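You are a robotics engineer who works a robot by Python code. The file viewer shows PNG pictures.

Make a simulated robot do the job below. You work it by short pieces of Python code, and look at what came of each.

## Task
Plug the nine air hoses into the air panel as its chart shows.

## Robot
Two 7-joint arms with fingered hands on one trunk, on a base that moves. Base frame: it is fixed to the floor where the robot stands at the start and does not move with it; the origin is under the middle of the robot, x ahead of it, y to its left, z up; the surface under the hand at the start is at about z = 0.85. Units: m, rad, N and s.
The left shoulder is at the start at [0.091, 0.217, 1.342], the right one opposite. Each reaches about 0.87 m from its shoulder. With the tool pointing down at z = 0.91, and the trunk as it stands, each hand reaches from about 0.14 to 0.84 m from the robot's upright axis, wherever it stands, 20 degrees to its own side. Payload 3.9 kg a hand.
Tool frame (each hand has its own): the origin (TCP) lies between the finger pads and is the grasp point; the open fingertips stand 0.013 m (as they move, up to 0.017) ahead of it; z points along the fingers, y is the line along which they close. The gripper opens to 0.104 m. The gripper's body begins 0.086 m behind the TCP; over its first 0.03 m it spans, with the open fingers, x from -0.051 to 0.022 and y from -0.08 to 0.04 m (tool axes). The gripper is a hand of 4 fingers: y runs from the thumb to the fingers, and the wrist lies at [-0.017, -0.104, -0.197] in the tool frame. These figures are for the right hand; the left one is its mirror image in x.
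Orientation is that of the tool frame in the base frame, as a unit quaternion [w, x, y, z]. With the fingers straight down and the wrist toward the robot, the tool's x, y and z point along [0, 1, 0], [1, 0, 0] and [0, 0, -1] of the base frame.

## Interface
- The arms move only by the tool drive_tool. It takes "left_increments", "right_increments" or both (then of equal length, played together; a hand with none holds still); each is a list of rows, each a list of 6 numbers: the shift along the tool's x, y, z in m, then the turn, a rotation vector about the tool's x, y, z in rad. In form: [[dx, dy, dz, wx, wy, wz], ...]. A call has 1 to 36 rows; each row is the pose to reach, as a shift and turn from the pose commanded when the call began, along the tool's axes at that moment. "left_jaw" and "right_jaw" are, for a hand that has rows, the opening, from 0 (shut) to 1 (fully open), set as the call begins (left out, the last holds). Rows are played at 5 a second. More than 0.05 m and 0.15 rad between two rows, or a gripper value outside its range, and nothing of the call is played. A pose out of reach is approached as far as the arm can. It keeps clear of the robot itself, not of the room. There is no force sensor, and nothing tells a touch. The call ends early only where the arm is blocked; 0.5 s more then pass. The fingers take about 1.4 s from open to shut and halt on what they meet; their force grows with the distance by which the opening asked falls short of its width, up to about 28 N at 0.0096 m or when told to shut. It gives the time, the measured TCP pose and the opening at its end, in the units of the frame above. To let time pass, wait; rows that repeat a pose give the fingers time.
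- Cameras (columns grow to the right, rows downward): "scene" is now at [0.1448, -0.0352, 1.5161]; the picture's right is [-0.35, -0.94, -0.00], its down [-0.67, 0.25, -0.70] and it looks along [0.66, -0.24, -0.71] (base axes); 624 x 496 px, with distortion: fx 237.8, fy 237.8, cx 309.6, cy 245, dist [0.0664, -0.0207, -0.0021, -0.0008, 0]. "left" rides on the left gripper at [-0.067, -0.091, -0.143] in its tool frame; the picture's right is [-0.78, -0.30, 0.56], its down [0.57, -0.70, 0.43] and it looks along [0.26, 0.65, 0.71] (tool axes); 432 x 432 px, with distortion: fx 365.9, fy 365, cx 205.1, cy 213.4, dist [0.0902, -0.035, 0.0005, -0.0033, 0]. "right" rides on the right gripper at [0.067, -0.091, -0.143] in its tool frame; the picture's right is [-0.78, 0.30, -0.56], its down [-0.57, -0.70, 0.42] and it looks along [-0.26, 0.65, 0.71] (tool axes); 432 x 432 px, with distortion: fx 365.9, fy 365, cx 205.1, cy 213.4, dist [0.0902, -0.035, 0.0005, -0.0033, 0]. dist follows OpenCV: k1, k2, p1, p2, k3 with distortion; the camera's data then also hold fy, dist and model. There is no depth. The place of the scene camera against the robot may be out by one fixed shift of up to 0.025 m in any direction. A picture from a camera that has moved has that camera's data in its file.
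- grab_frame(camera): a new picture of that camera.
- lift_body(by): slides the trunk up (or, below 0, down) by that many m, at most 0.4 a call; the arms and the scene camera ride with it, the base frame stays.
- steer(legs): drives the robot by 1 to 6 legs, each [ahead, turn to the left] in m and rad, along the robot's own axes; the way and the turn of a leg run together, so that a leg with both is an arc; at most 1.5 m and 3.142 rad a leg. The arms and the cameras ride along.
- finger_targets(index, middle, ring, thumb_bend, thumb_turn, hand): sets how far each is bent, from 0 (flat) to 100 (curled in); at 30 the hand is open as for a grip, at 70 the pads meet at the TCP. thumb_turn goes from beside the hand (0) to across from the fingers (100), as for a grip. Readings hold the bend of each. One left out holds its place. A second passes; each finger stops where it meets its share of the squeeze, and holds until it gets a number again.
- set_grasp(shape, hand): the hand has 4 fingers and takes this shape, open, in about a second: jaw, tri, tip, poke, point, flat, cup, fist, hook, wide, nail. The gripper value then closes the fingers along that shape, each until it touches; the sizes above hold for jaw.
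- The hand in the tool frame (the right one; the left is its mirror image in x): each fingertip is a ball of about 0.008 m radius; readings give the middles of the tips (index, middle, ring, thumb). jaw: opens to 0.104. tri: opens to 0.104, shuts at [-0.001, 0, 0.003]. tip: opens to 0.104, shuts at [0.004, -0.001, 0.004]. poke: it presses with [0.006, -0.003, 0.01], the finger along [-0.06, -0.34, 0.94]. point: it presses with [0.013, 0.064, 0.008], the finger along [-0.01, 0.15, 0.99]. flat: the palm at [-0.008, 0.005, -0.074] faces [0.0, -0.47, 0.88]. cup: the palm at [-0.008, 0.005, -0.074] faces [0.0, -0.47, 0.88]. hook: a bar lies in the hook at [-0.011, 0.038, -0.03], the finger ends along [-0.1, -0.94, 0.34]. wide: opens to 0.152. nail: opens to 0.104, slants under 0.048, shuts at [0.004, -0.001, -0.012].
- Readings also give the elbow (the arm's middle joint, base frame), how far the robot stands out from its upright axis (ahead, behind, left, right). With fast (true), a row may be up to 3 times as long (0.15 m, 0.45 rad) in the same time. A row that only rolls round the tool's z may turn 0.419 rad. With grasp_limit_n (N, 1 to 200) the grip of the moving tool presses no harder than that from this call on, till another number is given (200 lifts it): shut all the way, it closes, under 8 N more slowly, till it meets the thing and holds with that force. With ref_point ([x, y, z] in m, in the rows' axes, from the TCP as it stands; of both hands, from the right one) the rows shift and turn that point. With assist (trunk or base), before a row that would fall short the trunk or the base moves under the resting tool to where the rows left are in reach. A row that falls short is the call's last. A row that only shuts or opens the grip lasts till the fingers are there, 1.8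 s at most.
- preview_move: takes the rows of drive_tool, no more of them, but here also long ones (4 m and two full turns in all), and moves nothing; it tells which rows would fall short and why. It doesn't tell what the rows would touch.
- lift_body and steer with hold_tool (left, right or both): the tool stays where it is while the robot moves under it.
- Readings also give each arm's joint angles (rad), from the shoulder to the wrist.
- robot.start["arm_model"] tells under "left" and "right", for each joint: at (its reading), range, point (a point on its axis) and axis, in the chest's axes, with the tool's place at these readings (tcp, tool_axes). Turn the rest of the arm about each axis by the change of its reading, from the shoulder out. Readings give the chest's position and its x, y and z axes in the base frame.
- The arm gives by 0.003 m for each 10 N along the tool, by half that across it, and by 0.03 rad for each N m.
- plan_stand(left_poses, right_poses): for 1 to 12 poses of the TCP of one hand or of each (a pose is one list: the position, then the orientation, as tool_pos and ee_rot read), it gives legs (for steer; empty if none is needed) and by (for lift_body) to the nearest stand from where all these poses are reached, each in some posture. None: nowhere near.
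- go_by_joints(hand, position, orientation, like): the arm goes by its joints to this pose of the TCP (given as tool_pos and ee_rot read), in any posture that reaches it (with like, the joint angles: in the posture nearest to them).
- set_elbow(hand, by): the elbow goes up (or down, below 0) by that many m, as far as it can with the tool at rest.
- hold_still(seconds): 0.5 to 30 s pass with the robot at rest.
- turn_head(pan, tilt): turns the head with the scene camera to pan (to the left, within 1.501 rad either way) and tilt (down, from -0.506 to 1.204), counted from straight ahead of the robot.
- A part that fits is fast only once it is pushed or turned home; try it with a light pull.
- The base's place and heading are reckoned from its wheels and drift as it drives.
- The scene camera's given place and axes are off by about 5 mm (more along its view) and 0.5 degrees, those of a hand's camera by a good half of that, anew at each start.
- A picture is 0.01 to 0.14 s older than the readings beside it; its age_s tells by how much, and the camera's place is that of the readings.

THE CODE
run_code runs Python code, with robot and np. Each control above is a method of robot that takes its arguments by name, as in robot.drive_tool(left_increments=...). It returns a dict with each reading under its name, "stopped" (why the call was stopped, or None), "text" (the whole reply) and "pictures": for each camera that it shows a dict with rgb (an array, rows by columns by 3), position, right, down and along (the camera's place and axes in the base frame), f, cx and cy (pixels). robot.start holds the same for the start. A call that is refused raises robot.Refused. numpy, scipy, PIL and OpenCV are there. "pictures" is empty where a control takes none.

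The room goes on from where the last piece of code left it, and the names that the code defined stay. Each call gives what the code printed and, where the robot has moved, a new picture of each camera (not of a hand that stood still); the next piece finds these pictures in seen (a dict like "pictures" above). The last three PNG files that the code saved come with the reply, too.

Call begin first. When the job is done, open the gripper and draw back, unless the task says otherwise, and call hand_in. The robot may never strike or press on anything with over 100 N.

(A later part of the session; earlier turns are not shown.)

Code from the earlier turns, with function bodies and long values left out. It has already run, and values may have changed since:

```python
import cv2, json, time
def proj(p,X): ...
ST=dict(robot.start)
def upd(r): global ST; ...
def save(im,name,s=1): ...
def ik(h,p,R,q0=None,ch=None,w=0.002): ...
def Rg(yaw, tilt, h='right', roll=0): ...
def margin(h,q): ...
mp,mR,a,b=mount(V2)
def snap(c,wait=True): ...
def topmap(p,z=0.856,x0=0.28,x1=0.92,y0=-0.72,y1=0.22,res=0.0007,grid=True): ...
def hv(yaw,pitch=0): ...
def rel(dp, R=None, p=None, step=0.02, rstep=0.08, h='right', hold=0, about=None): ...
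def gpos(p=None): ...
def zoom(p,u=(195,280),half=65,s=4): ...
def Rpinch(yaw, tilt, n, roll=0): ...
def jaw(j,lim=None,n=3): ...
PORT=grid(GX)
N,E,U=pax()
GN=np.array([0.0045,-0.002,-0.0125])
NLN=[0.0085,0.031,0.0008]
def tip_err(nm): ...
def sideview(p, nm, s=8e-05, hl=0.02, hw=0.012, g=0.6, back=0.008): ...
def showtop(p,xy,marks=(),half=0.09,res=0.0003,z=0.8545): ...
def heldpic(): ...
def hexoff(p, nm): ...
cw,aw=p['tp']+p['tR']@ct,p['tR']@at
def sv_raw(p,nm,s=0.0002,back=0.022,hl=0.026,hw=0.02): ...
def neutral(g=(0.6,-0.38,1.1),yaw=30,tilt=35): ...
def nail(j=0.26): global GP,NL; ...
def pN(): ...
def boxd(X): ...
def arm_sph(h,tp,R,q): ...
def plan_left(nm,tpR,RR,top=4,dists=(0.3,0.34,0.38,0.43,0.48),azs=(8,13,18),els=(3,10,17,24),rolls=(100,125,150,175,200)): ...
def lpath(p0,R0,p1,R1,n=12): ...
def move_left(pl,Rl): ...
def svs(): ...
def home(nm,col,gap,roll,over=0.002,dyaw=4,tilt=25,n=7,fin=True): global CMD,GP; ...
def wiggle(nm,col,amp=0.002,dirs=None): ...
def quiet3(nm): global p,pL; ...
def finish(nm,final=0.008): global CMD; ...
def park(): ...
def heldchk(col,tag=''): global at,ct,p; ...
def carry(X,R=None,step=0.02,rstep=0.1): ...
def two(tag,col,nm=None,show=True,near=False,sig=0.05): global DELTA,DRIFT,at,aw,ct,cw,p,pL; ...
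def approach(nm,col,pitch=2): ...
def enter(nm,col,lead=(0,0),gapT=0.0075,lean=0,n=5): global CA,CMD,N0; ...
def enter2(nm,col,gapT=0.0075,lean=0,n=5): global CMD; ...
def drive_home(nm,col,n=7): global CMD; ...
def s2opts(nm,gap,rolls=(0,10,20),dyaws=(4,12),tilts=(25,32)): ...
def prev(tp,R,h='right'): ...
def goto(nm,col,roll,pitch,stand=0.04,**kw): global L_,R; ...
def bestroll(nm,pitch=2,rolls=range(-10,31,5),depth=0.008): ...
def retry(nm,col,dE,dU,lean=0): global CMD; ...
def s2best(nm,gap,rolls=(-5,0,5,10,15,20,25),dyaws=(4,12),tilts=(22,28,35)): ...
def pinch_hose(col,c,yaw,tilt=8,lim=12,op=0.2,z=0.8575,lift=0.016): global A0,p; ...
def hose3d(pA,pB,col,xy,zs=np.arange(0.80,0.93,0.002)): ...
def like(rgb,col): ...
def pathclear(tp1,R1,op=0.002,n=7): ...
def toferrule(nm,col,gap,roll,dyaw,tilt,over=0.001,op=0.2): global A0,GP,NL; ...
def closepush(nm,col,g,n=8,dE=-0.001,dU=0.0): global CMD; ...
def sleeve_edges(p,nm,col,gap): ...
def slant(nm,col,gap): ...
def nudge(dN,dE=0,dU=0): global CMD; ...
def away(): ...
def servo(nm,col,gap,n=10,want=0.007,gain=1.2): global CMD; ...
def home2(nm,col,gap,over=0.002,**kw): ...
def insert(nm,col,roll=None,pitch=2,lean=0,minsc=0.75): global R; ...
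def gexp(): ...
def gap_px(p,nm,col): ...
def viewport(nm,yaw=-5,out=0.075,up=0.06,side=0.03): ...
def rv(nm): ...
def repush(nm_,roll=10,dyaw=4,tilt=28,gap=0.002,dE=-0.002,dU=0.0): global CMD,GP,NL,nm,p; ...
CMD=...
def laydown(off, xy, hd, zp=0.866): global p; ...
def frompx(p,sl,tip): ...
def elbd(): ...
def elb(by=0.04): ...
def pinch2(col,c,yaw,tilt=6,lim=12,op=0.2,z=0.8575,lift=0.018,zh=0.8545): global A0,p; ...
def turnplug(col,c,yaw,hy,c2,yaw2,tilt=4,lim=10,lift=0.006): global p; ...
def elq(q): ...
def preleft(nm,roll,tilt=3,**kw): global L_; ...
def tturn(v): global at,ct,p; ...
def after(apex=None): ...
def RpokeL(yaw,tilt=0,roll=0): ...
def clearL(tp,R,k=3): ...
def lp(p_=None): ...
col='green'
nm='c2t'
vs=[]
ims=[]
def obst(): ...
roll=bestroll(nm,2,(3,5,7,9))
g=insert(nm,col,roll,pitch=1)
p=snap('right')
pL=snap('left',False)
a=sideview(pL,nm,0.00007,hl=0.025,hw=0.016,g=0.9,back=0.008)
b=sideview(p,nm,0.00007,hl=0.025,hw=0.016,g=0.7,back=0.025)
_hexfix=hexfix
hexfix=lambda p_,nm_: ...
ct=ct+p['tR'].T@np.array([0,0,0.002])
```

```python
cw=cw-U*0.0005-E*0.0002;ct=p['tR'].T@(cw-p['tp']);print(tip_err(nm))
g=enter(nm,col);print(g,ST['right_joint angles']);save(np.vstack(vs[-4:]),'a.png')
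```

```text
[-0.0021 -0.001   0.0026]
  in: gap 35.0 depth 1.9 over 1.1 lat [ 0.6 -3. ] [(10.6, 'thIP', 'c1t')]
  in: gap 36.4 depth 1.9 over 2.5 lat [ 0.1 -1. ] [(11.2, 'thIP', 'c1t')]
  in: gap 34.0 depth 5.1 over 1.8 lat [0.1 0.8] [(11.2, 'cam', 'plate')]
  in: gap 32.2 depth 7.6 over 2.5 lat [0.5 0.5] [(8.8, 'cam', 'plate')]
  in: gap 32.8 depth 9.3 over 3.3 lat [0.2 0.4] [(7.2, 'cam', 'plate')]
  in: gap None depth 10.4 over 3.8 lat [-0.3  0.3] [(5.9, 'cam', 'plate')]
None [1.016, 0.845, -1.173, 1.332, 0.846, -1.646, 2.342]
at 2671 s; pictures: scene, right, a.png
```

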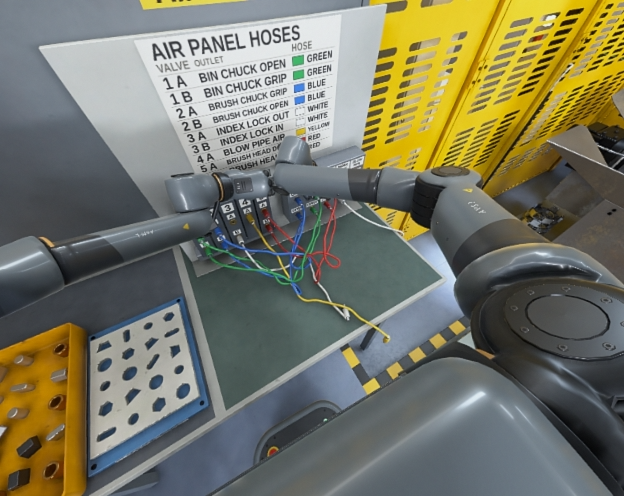

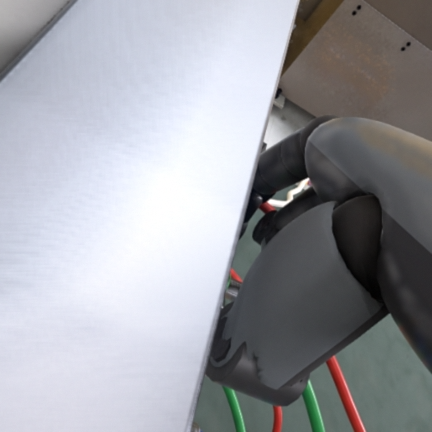

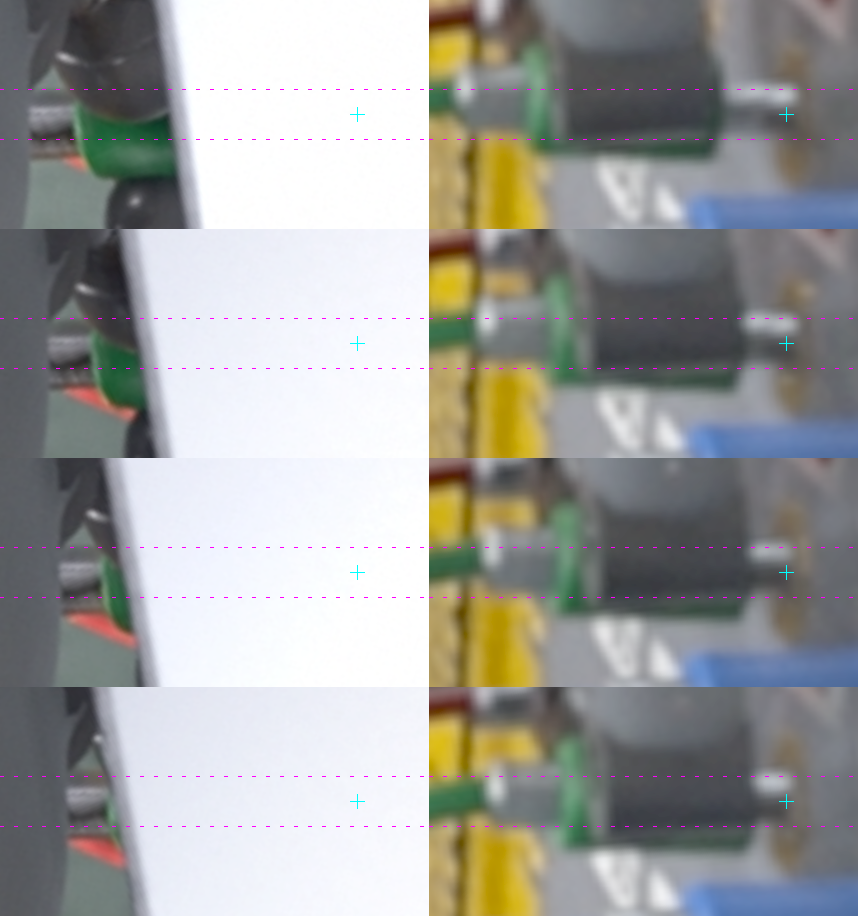

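```python
ok=home2(nm,col,0.006,over=max(CMD-pN(),0),rolls=(3,5,7,10),tilts=(28,35));print(ok,ST['right_joint angles']);save(np.vstack(vs[-4:]),'a.png')
```

```text
s2 5 4 35 (9.2, 'thIP', 'c1t') m 0.50 left 0.047
path (6.7, 'cam', 'plate')
open: gap 4.2 [0.8 1.8] pinch [-39.8  -1.1   1.7] [(9.6, 'thIP', 'c1t'), (17.2, 'ixDIP', 'c3t')]
  gap 4.2 over 0.0 lean [-3.3  1.6] pinch [-36.2   1.5  -1.9]
  gap 4.8 over 4.2 lean [-3.7  2.9] pinch [-36.4   1.5  -1.6]
  gap 5.0 over 4.9 lean [-1.8  1.5] pinch [-37.3  -0.8   0.1]
  gap 2.2 over 5.6 lean [-1.8  1.2] pinch [-34.9  -2.3   1.7]
  gap 2.0 over 7.8 lean [-1.2 -0.6] pinch [-34.7  -2.    2. ]
   wiggle
  gap 2.4 over 7.5 lean [-1.8  1.2] pinch [-35.2  -2.5   2.3]
  gap 2.0 over 4.4 lean [-0.3 -1.1] pinch [-35.7  -3.5   3.1]
  gap 2.2 over 6.8 lean [-1.   0.9] pinch [-35.5  -3.4   3. ]
   wiggle
  gap 1.6 over 7.3 lean [-1.4  2.2] pinch [-34.8  -3.8   2.8]
  gap 1.6 over 4.2 lean [ 2.7 -3.5] pinch [-35.7  -5.    3.2]
  gap 2.2 over 3.6 lean [ 1.  -1.2] pinch [-36.3  -5.1   3. ]
False [0.661, 0.869, -0.89, 1.627, 0.424, -1.555, 2.805]
at 2693 s; pictures: scene, right, a.png
```

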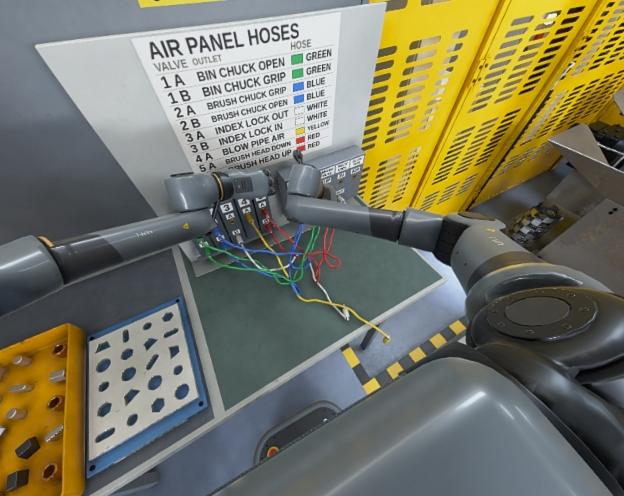

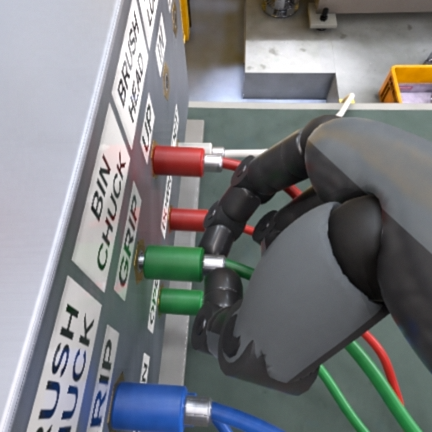

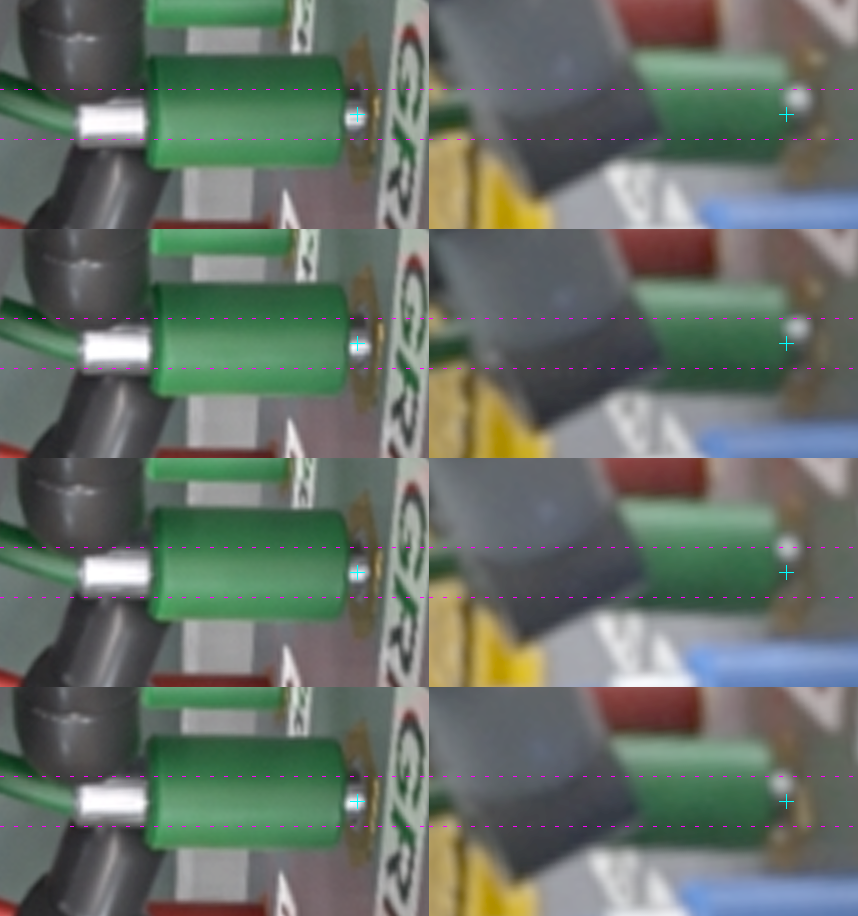

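```python
nudge(0.003,0.001,-0.0012);nudge(0.003,0,0);nudge(0.002,0,-0.0005);save(np.vstack(vs[-3:]),'a.png');print(ST['right_joint angles'])
```

```text
gap 2.2 over 6.4 lean [ 1.  -1.2] pinch [-36.1  -5.    2.1] [ 0.011  -0.0071]
gap 0.0 over 7.1 lean [-1.8  2.9] pinch [-33.8  -5.6   2.4] [ 0.011  -0.0071]
gap -2.0 over 7.3 lean [-1.1  1.3] pinch [-32.   -5.    2.5] [ 0.011  -0.0071]
[0.672, 0.853, -0.892, 1.595, 0.422, -1.546, 2.796]
at 2697 s; pictures: scene, right, a.png
```

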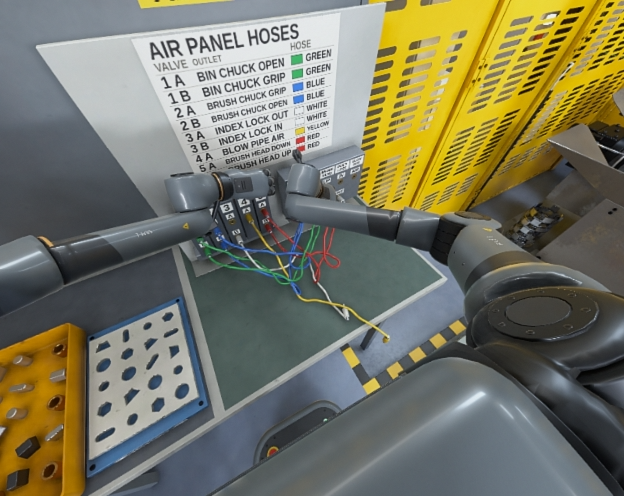

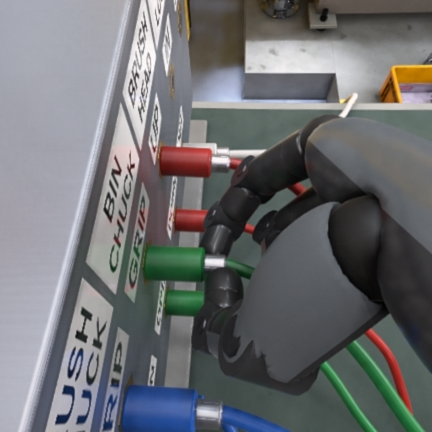

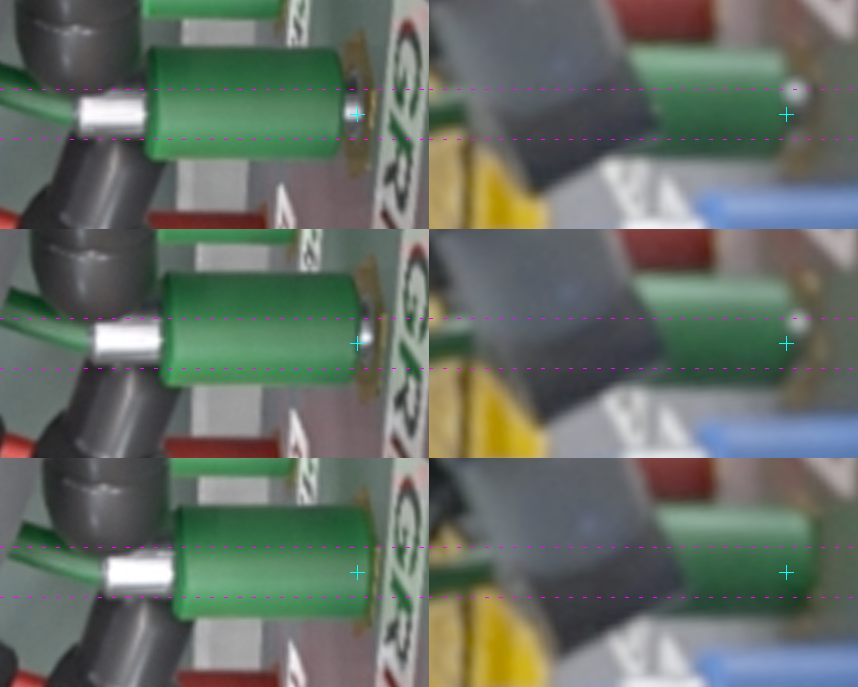

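```python
finish(nm,final=0.009);save(np.vstack(vs[-4:]),'a.png');hexfix=_hexfix
after((0.58,-0.25))
```

```text
final pinch [-31.9  -4.9   2.4] [ 0.008   0.011  -0.0085  0.0002 -0.0071 -0.0143] cam [-0.0348  0.3132  1.1798]
pull pinch [-34.7  -6.2   1.9] [ 0.0077  0.0111 -0.0073  0.0004 -0.0076 -0.015 ] cam [-0.0386  0.3125  1.1794]
free pinch [-81.1 -12.3  65.8] [ 0.0094  0.0203 -0.0115  0.0015 -0.0225 -0.0134] cam [-0.0881  0.3076  1.2427]
left direct [0.086 0.126 0.093]
[-0.429, 1.417, -0.305, 2.238, 0.033, 0.426, -0.805]
elbow [ 0.106 -0.512] [0.103, 1.592, -0.586, 2.304, 0.295, -0.976, 2.426]
ik [-0.1   0.51 -0.05  2.24  0.14 -1.28  1.37] 0.0
[-0.119, 0.661, -0.094, 2.248, 0.19, -1.237, 1.499] [0.1184, -0.3627, 1.1076]
at 2719 s; pictures: scene, right, left, a.png, b.png
```

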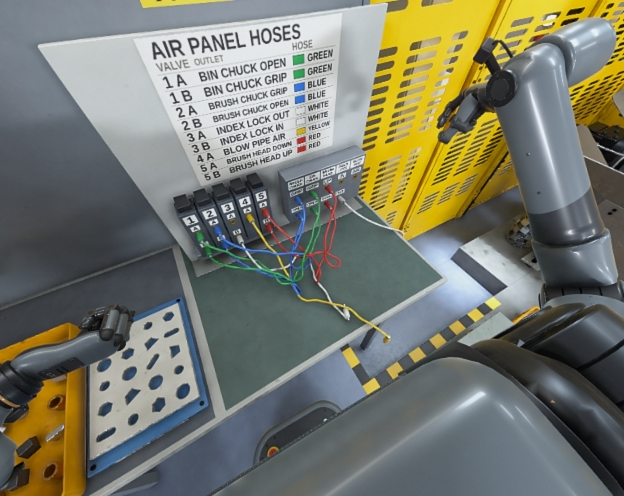

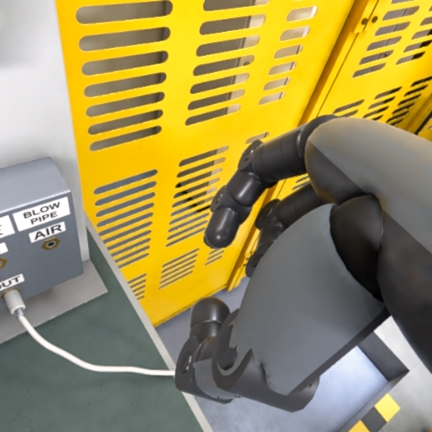

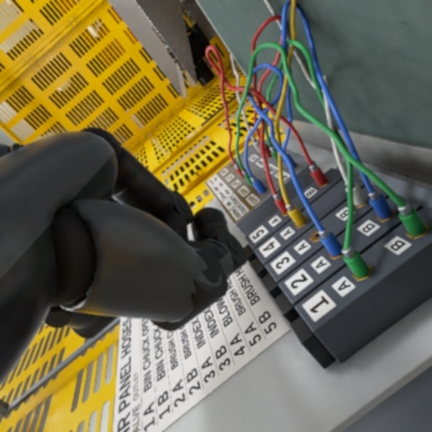

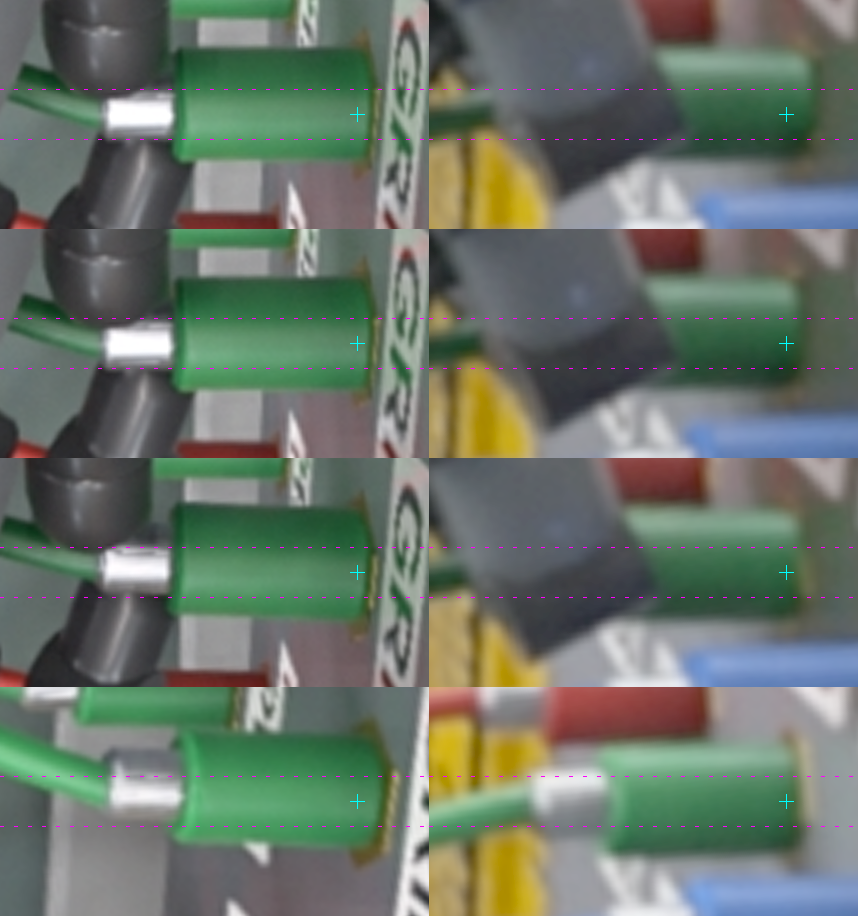

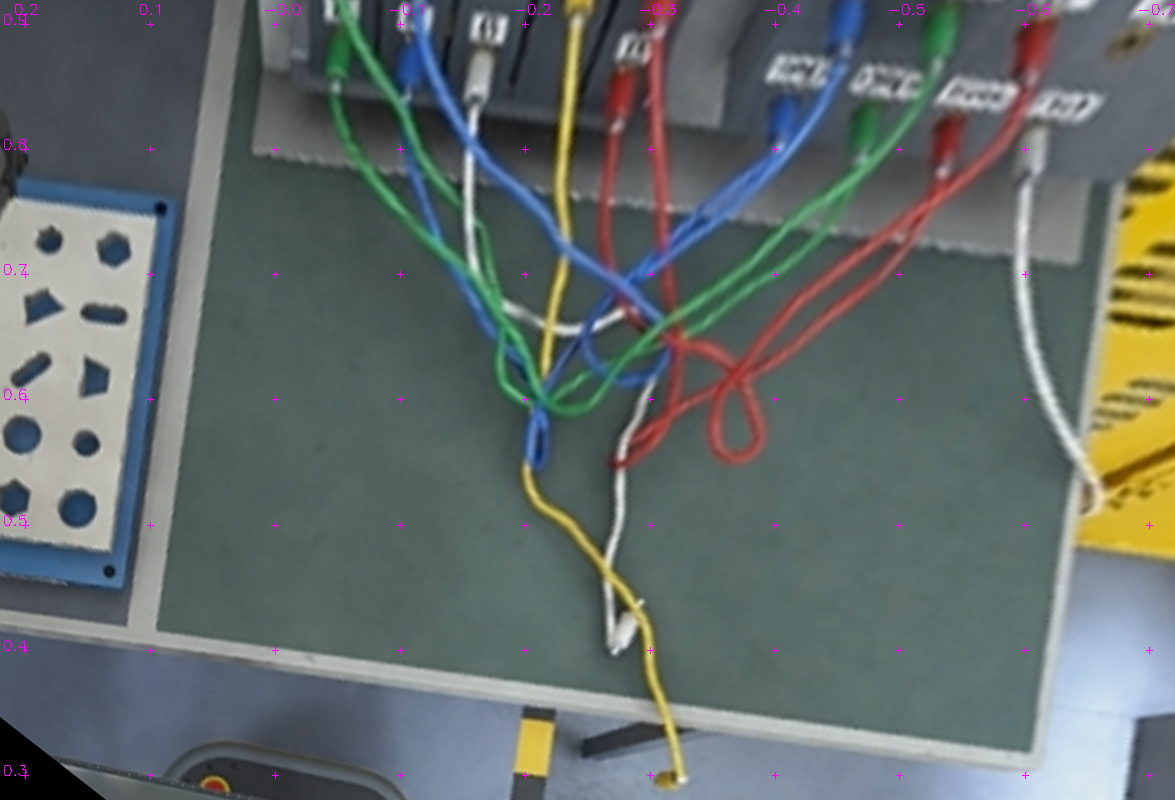

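```python
upd(robot.lift_body(by=0.13));neutral((0.56,-0.36,1.12),45,25);GP,NL=GN,NLN;print(elbd())
def camover(xy,h,yaw,off=(-0.22,-0.15),lean=12):
    R=Rg(yaw,8,roll=32-lean);Rc=R@mR;d=Rc@np.array([off[0],off[1],1.]);C_=np.array([xy[0],xy[1],0.855])-d/(-d[2])*h;tp=C_-R@mp
    q,e=ik('right',tp,R);return tp,R,q,e
for yw in(90,120,150,180):
    tp,R,q,e=camover((0.41,-0.29),0.27,yw);print(yw,(tp+R@GP).round(3),round(margin('right',q),2),round(e,4),q.round(2),elq(q))
```

```text
ik [-0.28  0.71 -0.2   2.16  0.21 -0.99  1.26] 0.0
[-0.284, 0.674, -0.188, 2.155, 0.199, -0.997, 1.23] [0.0709, -0.3495, 1.2474]
[ 0.015 -0.399]
90 [ 0.337 -0.362  0.965] 0.46 0.0 [ 0.02  1.6  -1.22  2.05  0.31 -0.29  1.19] [ 0.082 -0.516  1.454]
120 [ 0.383 -0.389  0.965] 0.56 0.0 [ 0.05  1.46 -0.92  1.95  1.27 -0.56 -0.18] [ 0.096 -0.51   1.418]
150 [ 0.436 -0.389  0.965] 0.74 0.0 [ 0.22  1.25 -0.86  1.77  1.43 -0.92 -0.81] [ 0.134 -0.49   1.369]
180 [ 0.482 -0.363  0.965] 0.85 0.0 [ 0.51  1.12 -1.09  1.66  1.48 -1.08 -1.21] [ 0.198 -0.464  1.36 ]
at 2723 s; pictures: scene, right, left
```

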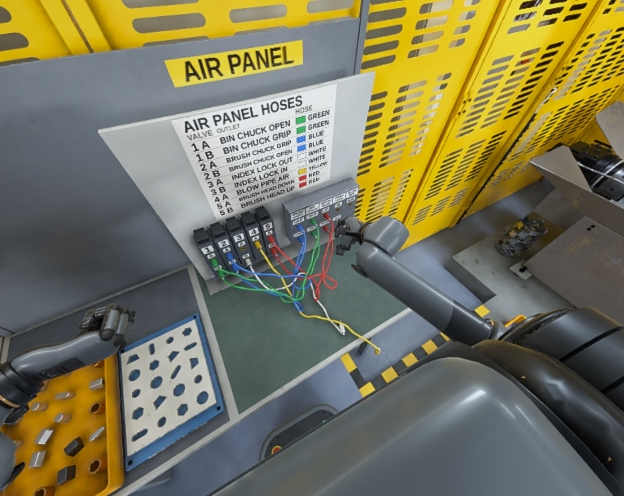

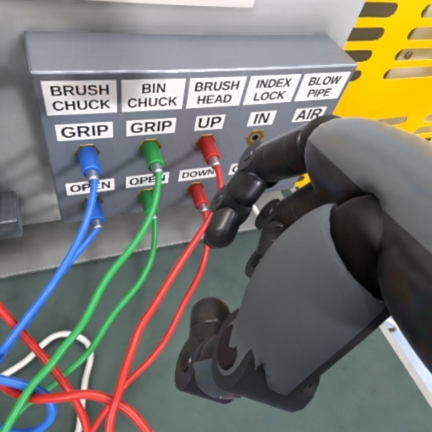

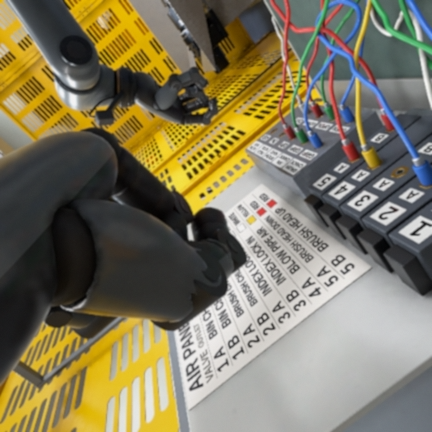

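```python
R,_=Rpinch(100,15,NLN);rel(np.array([0.47,-0.43,1.08])-gpos(),R,about=GP,step=0.03,rstep=0.12)
tp,R,q,e=camover((0.40,-0.29),0.28,150);rel(np.r_[(tp+R@GP)[:2],1.05]-gpos(),R,about=GP,step=0.03,rstep=0.1);rel(tp+R@GP-gpos());pA=snap('right');print(elbd(),ST['right_joint angles'])
rel([0,0.05,0]);pB=snap('right');print(pA['position'],pB['position'])
xy=(0.41,-0.28);save(np.hstack([showtop(pA,xy,half=0.13,res=0.0004),showtop(pB,xy,half=0.13,res=0.0004)]),'a.png')
```

```text
[ 0.096 -0.488] [0.03, 1.171, -0.604, 1.808, 1.33, -1.047, -0.84]
[ 0.3673 -0.403   1.1313] [ 0.3688 -0.3525  1.1311]
at 2731 s; pictures: scene, right, a.png
```

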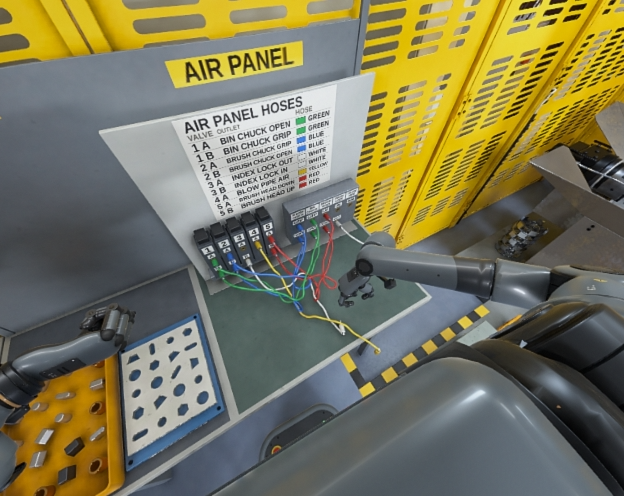

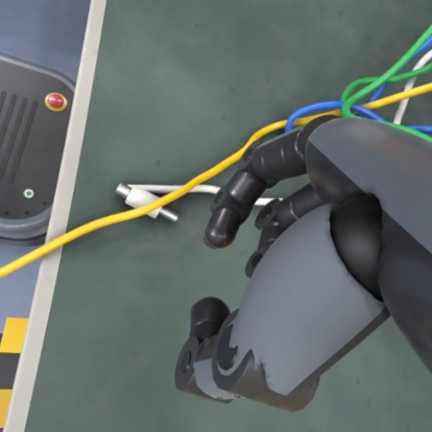

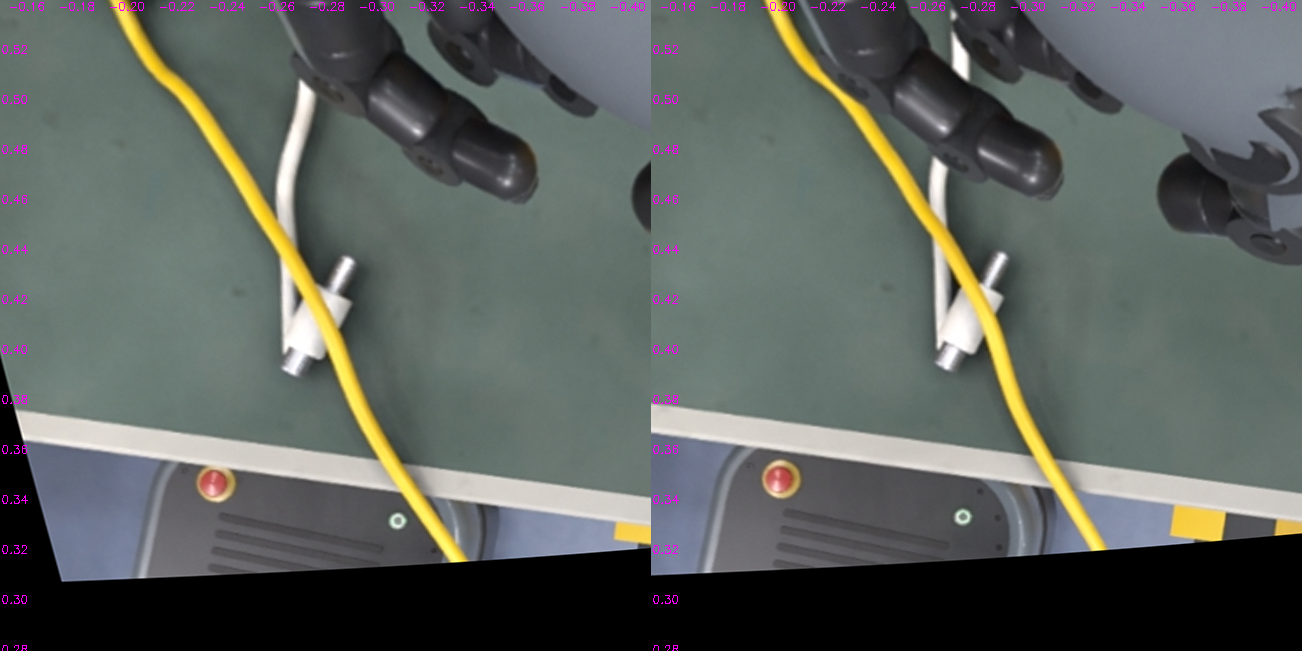

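```python
import inspect
Sc=snap('scene');p=snap('right')
save(topmap(Sc,res=0.0008),'b.png');save(np.hstack([pA['rgb'],pB['rgb'],p['rgb']]),'a.png')
save(cv2.resize(Sc['rgb'],None,fx=2,fy=2,interpolation=cv2.INTER_CUBIC),'c.png')
print(gpos(),ST['right_joint angles'],elbd(),ST['right_gripper_width'])
for xy in[(0.44,-0.265),(0.42,-0.275),(0.40,-0.285),(0.38,-0.295),(0.36,-0.305),(0.35,-0.31)]:
    try: print(xy,hose3d(pA,pB,'yellow',xy))
    except Exception as e: print(xy,e)
```

```text
[ 0.4242 -0.3424  0.9756] [0.023, 1.134, -0.651, 1.913, 1.21, -1.044, -0.691] [ 0.099 -0.482] 0.027
(0.44, -0.265) (array([ 0.4435, -0.2699,  0.878 ]), np.float64(-148.31926147052633), np.float64(0.0002308062715117414))
(0.42, -0.275) (array([ 0.4234, -0.2831,  0.88  ]), np.float64(-155.9368107383455), np.float64(0.0004168056220884463))
(0.4, -0.285) (array([ 0.4018, -0.2924,  0.876 ]), np.float64(-159.09464108377495), np.float64(0.00010644266038106355))
(0.38, -0.295) (array([ 0.3814, -0.2979,  0.87  ]), np.float64(-156.86092827398636), np.float64(8.812459940623828e-05))
(0.36, -0.305) (array([ 0.3615, -0.3069,  0.866 ]), np.float64(-147.70419395159283), np.float64(0.00017904260575570552))
(0.35, -0.31) (array([ 0.3514, -0.3118,  0.862 ]), np.float64(-147.1770978483944), np.float64(0.00019858165552909913))
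at 2733 s; pictures: scene, b.png, a.png, c.png
```

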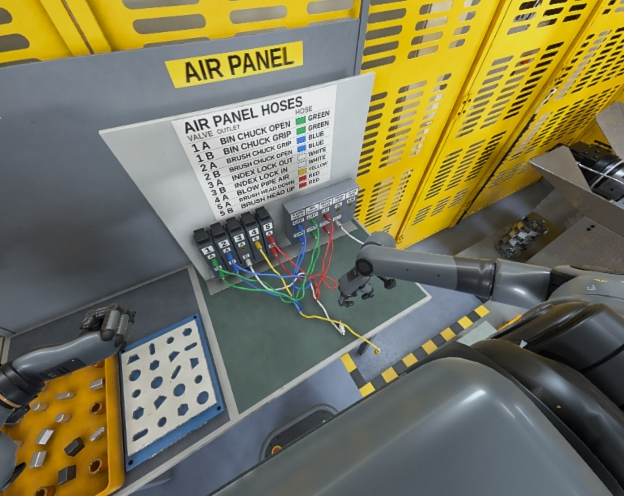

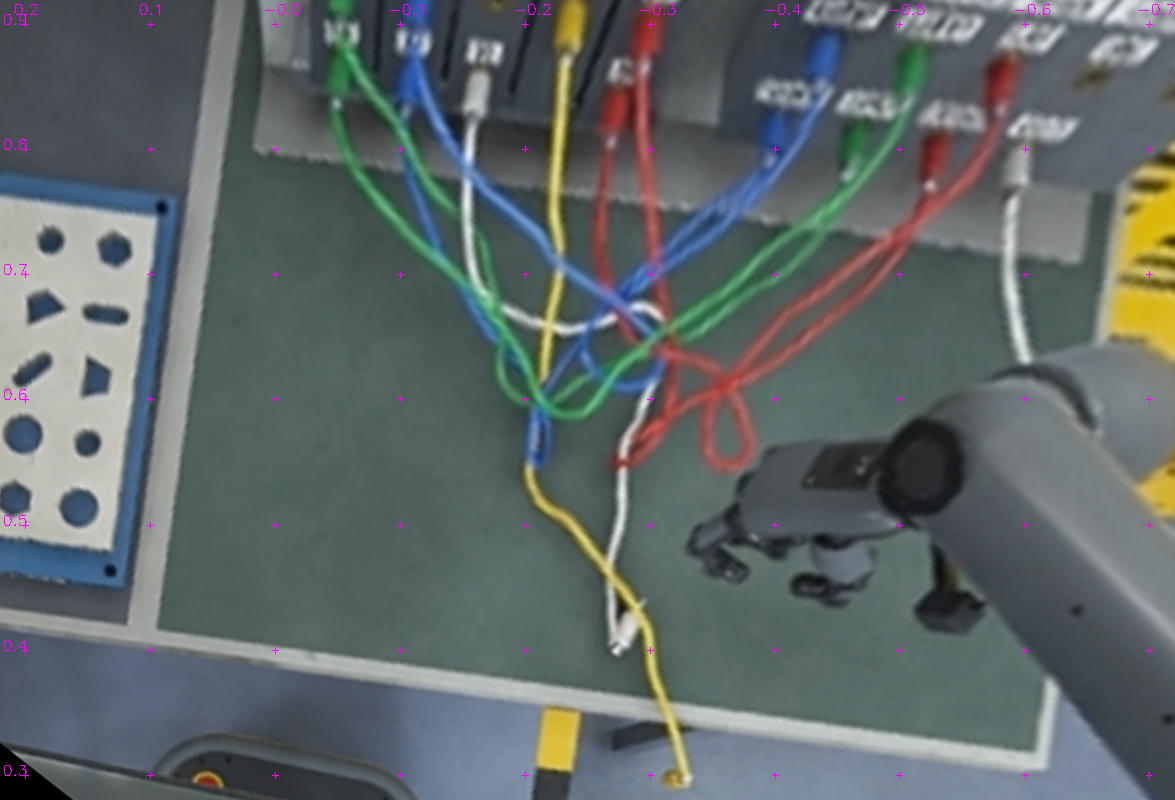

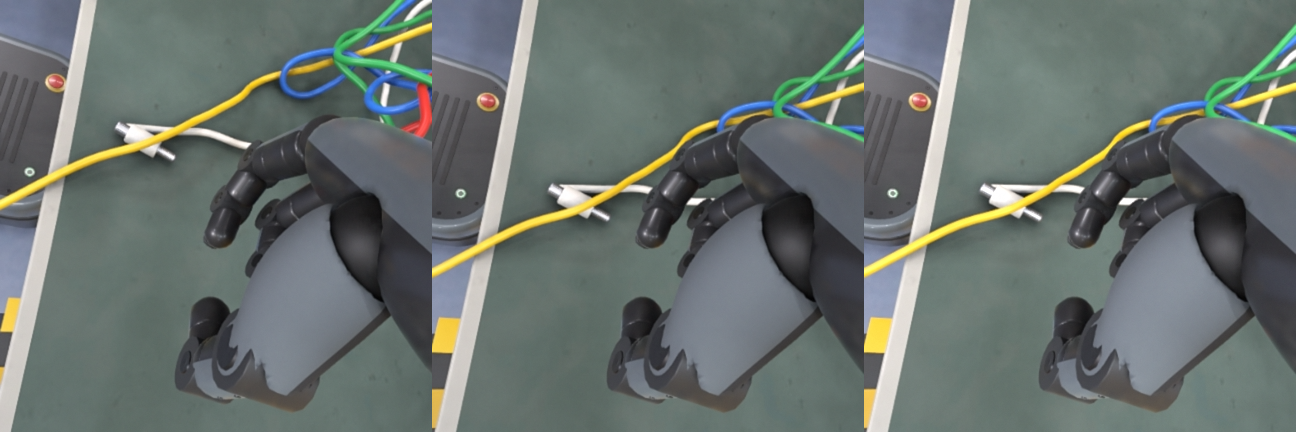

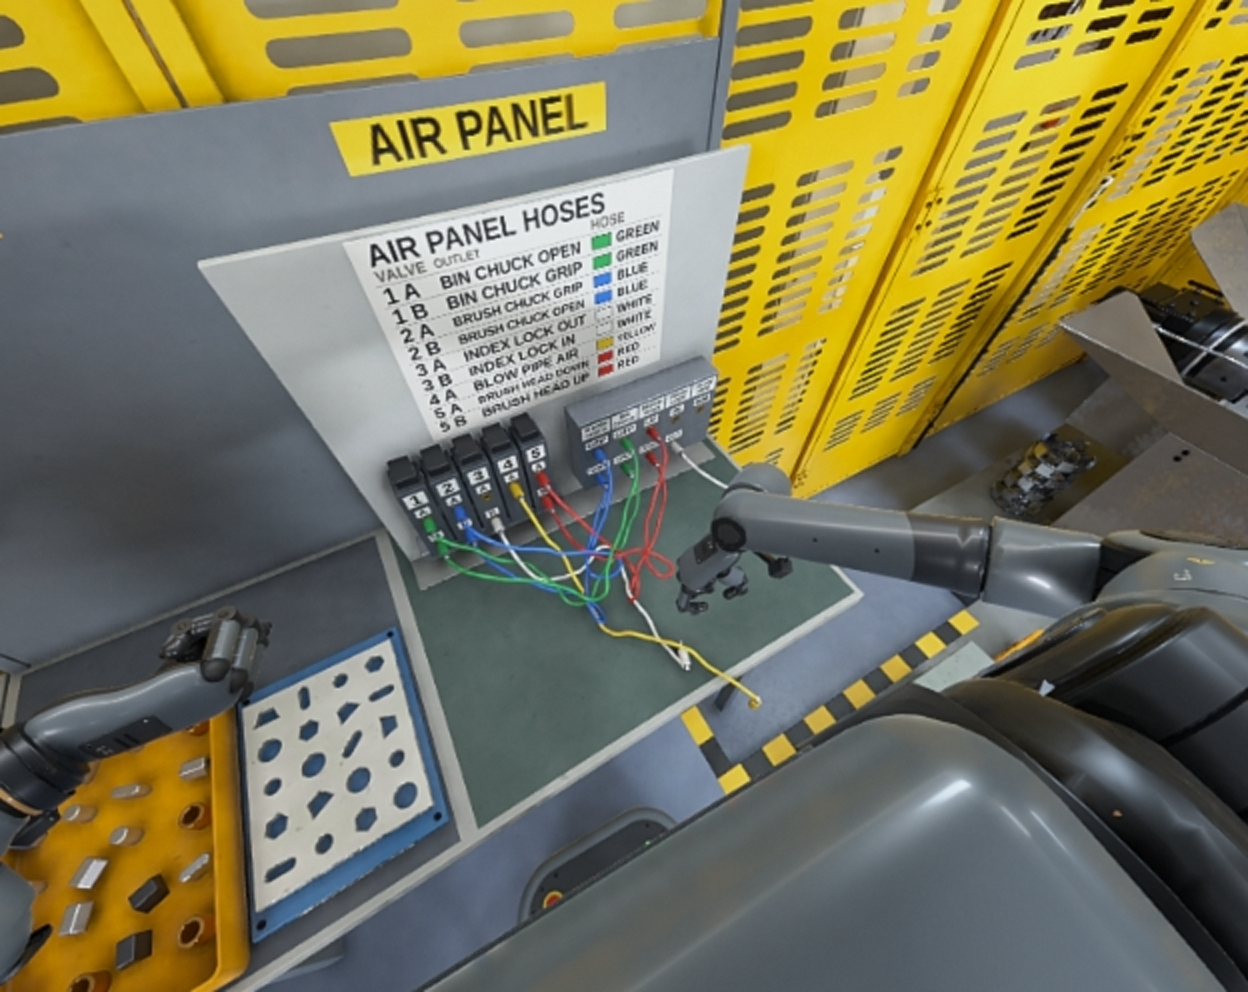

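```python
q0=np.array(ST['right_joint angles'])
for yw in(170,180,190,200,210):
    R,_=Rpinch(yw,4,NL);g=np.array([0.368,-0.304,0.869])
    q,e=ik('right',g-R@GP,R,q0=q0);print(yw,np.round(q,2),e,round(margin('right',q),2))
for g,yw in(((0.40,-0.2,0.95),170),((0.46,-0.05,0.93),120),((0.47,-0.03,0.87),110)):
    R,_=Rpinch(yw,4,NL);q,e=ik('right',np.array(g)-R@GP,R,q0=q0);print(yw,np.round(q,2),e,round(margin('right',q),2))
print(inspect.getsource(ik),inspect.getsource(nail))
```

```text
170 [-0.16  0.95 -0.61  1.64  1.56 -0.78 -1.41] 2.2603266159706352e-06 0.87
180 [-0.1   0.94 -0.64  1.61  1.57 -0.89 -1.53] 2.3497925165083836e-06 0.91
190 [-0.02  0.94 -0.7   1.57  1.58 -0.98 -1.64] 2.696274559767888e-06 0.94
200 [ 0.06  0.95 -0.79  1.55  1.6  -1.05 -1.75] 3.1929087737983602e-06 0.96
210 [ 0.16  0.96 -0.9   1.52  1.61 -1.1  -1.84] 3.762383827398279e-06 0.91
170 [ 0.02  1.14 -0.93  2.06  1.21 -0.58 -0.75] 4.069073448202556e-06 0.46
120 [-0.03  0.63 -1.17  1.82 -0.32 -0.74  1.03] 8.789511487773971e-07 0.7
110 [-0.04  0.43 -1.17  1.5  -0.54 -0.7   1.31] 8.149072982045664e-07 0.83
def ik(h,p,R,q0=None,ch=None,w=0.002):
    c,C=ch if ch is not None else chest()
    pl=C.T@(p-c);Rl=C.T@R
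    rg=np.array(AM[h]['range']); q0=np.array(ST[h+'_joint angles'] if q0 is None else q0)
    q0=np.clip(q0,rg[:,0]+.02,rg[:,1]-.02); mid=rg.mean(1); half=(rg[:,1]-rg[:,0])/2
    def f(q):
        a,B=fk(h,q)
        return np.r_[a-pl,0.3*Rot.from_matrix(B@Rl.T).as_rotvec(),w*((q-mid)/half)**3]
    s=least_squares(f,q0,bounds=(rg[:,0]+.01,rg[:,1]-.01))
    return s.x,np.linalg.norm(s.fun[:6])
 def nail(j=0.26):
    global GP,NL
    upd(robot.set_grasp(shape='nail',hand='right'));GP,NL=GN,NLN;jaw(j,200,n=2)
at 2733 s; pictures: none, as the robot has not moved
```

```python
GP,NL=GN,NLN
im=pinch2('yellow',np.array([0.366,-0.305]),204,tilt=4,z=0.868,zh=0.8668,lift=0.02)
save(im,'a.png');save(p['rgb'],'b.png');print(gpos(p))
```

```text
clear [(246.3, 'wrist2', 'c3t'), (249.5, 'wrist2', 'c2t')]
hose [ 0.3663 -0.3058  0.8668] -147.83126426650423 [ 0.0003 -0.0008 -0.0012]
[-0.0005  0.0002  0.0013]
0.0001 [ 0.0071  0.0011 -0.0121 -0.0012 -0.0056 -0.0142] [ 0.1   -0.454]
[ 0.367  -0.3062  0.8895]
at 2745 s; pictures: scene, right, a.png, b.png
```

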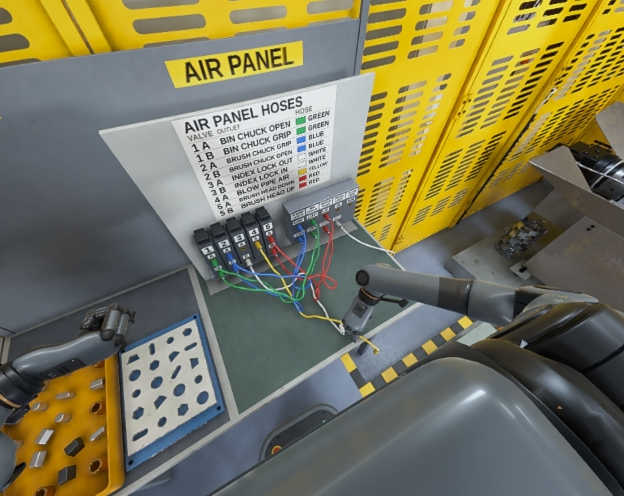

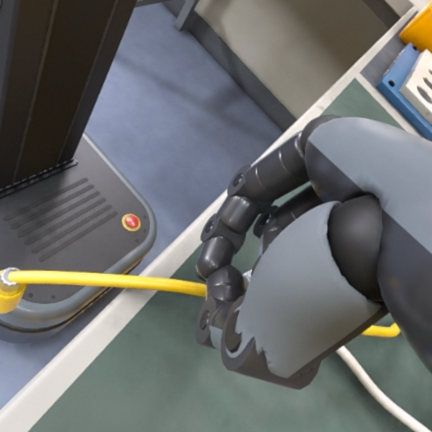

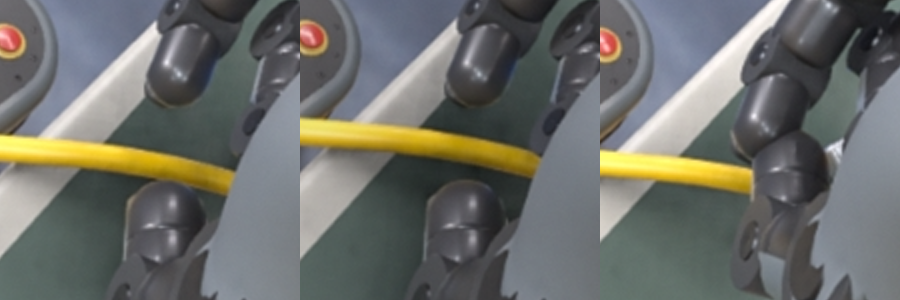

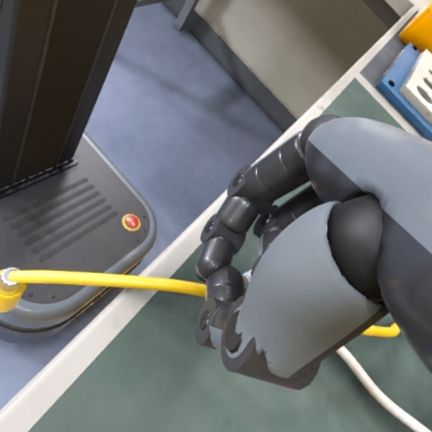

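```python
jaw(0.24,200);p1=snap('right');rel(hv(114)*0.025+[0,0,0.012]);p2=snap('right')
for xy in[(0.36,-0.308),(0.35,-0.313),(0.34,-0.318),(0.33,-0.32),(0.32,-0.325)]:
    try: print(xy,hose3d(p1,p2,'yellow',xy),hose3d(pA,p2,'yellow',xy))
    except Exception as e: print(xy,e)
save(np.hstack([p1['rgb'],p2['rgb']]),'a.png')
```

```text
(0.36, -0.308) (array([ 0.3585, -0.3051,  0.856 ]), np.float64(-145.23542413057143), np.float64(0.00015802666454937318)) (array([ 0.3585, -0.305 ,  0.856 ]), np.float64(-146.96469357193635), np.float64(0.00013211251432068886))
(0.35, -0.313) (array([ 0.3482, -0.3105,  0.852 ]), np.float64(-144.2241855694742), np.float64(0.00016224380212003924)) (array([ 0.3488, -0.3112,  0.856 ]), np.float64(-147.2349880116079), np.float64(0.00020986864740561175))
(0.34, -0.318) (array([ 0.3384, -0.3155,  0.848 ]), np.float64(-141.25403807008956), np.float64(0.00012753667088727676)) (array([ 0.3387, -0.3163,  0.852 ]), np.float64(-144.83667975882437), np.float64(6.921149315730946e-05))
(0.33, -0.32) (array([ 0.3293, -0.3186,  0.84  ]), np.float64(-146.40084404800126), np.float64(9.49030975534928e-05)) (array([ 0.3299, -0.3193,  0.844 ]), np.float64(-145.961095557784), np.float64(0.00011972076494610079))
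(0.32, -0.325) (array([ 0.3194, -0.324 ,  0.836 ]), np.float64(-143.01291404397156), np.float64(0.00023592694822701106)) (array([ 0.3202, -0.3245,  0.84  ]), np.float64(-143.72528554162403), np.float64(0.0002860157772427932))
at 2750 s; pictures: scene, right, a.png
```

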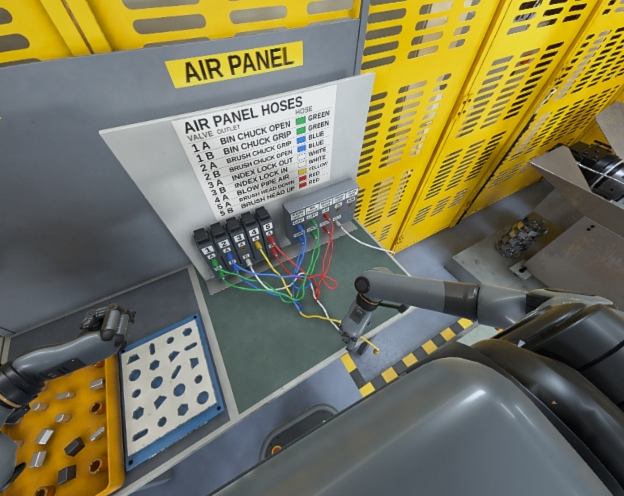

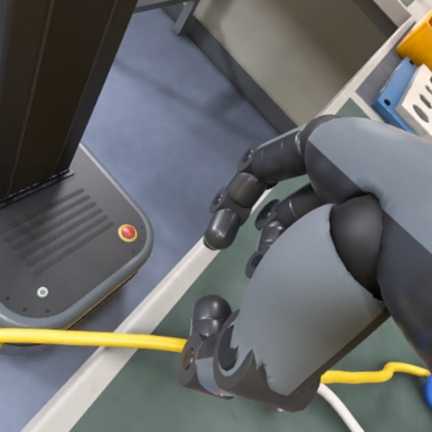

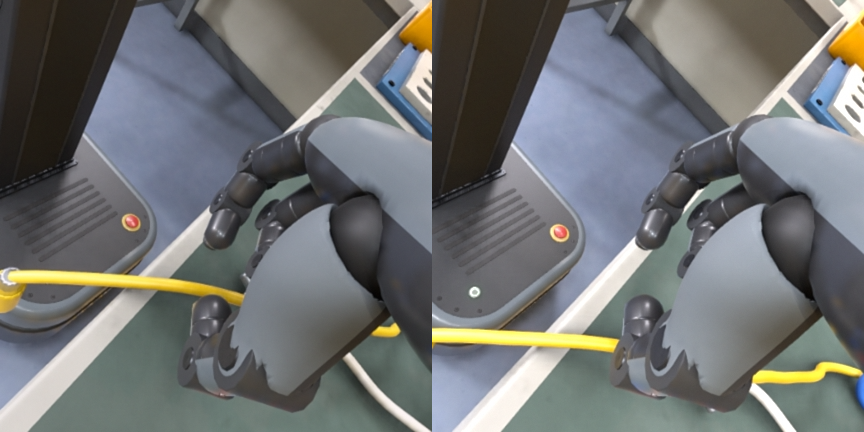

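```python
R,_=Rpinch(208,4,NL);rel(np.array([0.368,-0.2985,0.885])-gpos(),R,about=GP);jaw(0.2,200,n=2)
im=pinch2('yellow',np.array([0.367,-0.299]),208,tilt=4,z=0.8578,zh=0.8585,lift=0.025)
save(im,'a.png');print(gpos(p))
```

```text
clear [(238.5, 'wrist2', 'c3t'), (239.8, 'wrist2', 'c2t')]
hose [ 0.3674 -0.2998  0.8585] -145.07898402160902 [ 0.0004 -0.0008  0.0007]
[ 0.0003 -0.0001  0.0003]
0.0 [ 0.0072  0.0034 -0.0121  0.0011 -0.0133 -0.0127] [ 0.11  -0.449]
[ 0.3674 -0.2993  0.8816]
at 2759 s; pictures: scene, right, a.png
```

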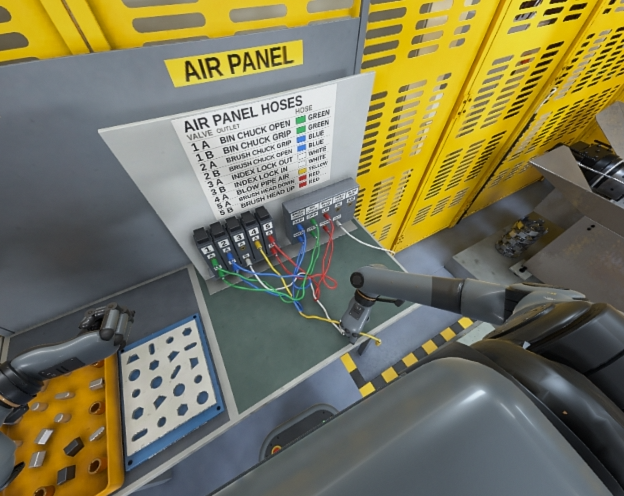

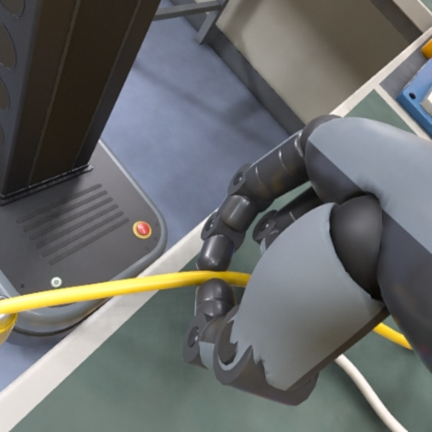

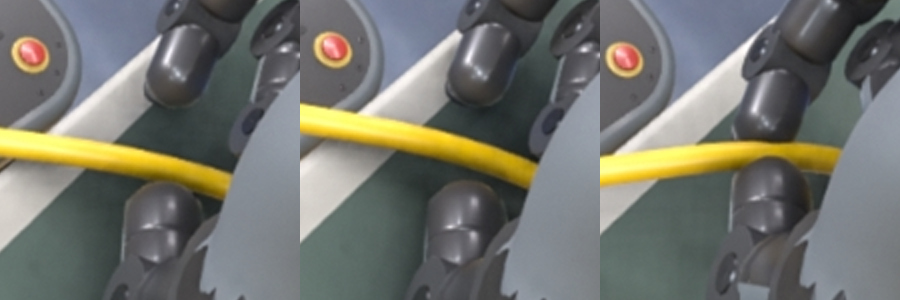

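```python
rel([0.01,0.005,0.07],step=0.012)
for g,yw in(((0.385,-0.24,0.96),185),((0.40,-0.17,0.965),160),((0.44,-0.11,0.965),135),((0.485,-0.075,0.965),110)):
    R,_=Rpinch(yw,4,NL);rel(np.array(g)-gpos(),R,about=GP,step=0.015,rstep=0.09);print(ST['right_joint angles'],elbd())
p=snap('right');print(p['tips'][[0,3]].ravel());Sc=snap('scene');save(topmap(Sc,res=0.0008),'b.png')
```

```text
[-0.108, 1.086, -0.654, 2.016, 1.428, -0.918, -1.204] [ 0.067 -0.474]
[-0.267, 0.918, -0.665, 2.135, 0.908, -0.742, -0.565] [ 0.021 -0.444]
[-0.412, 0.48, -0.667, 2.075, 0.237, -0.81, -0.089] [-0.033 -0.338]
[-0.44, 0.14, -0.689, 1.89, -0.3, -0.822, 0.375] [-0.04  -0.241]
[ 0.0072  0.0034 -0.0121  0.0011 -0.0133 -0.0127]
at 2770 s; pictures: scene, right, b.png
```

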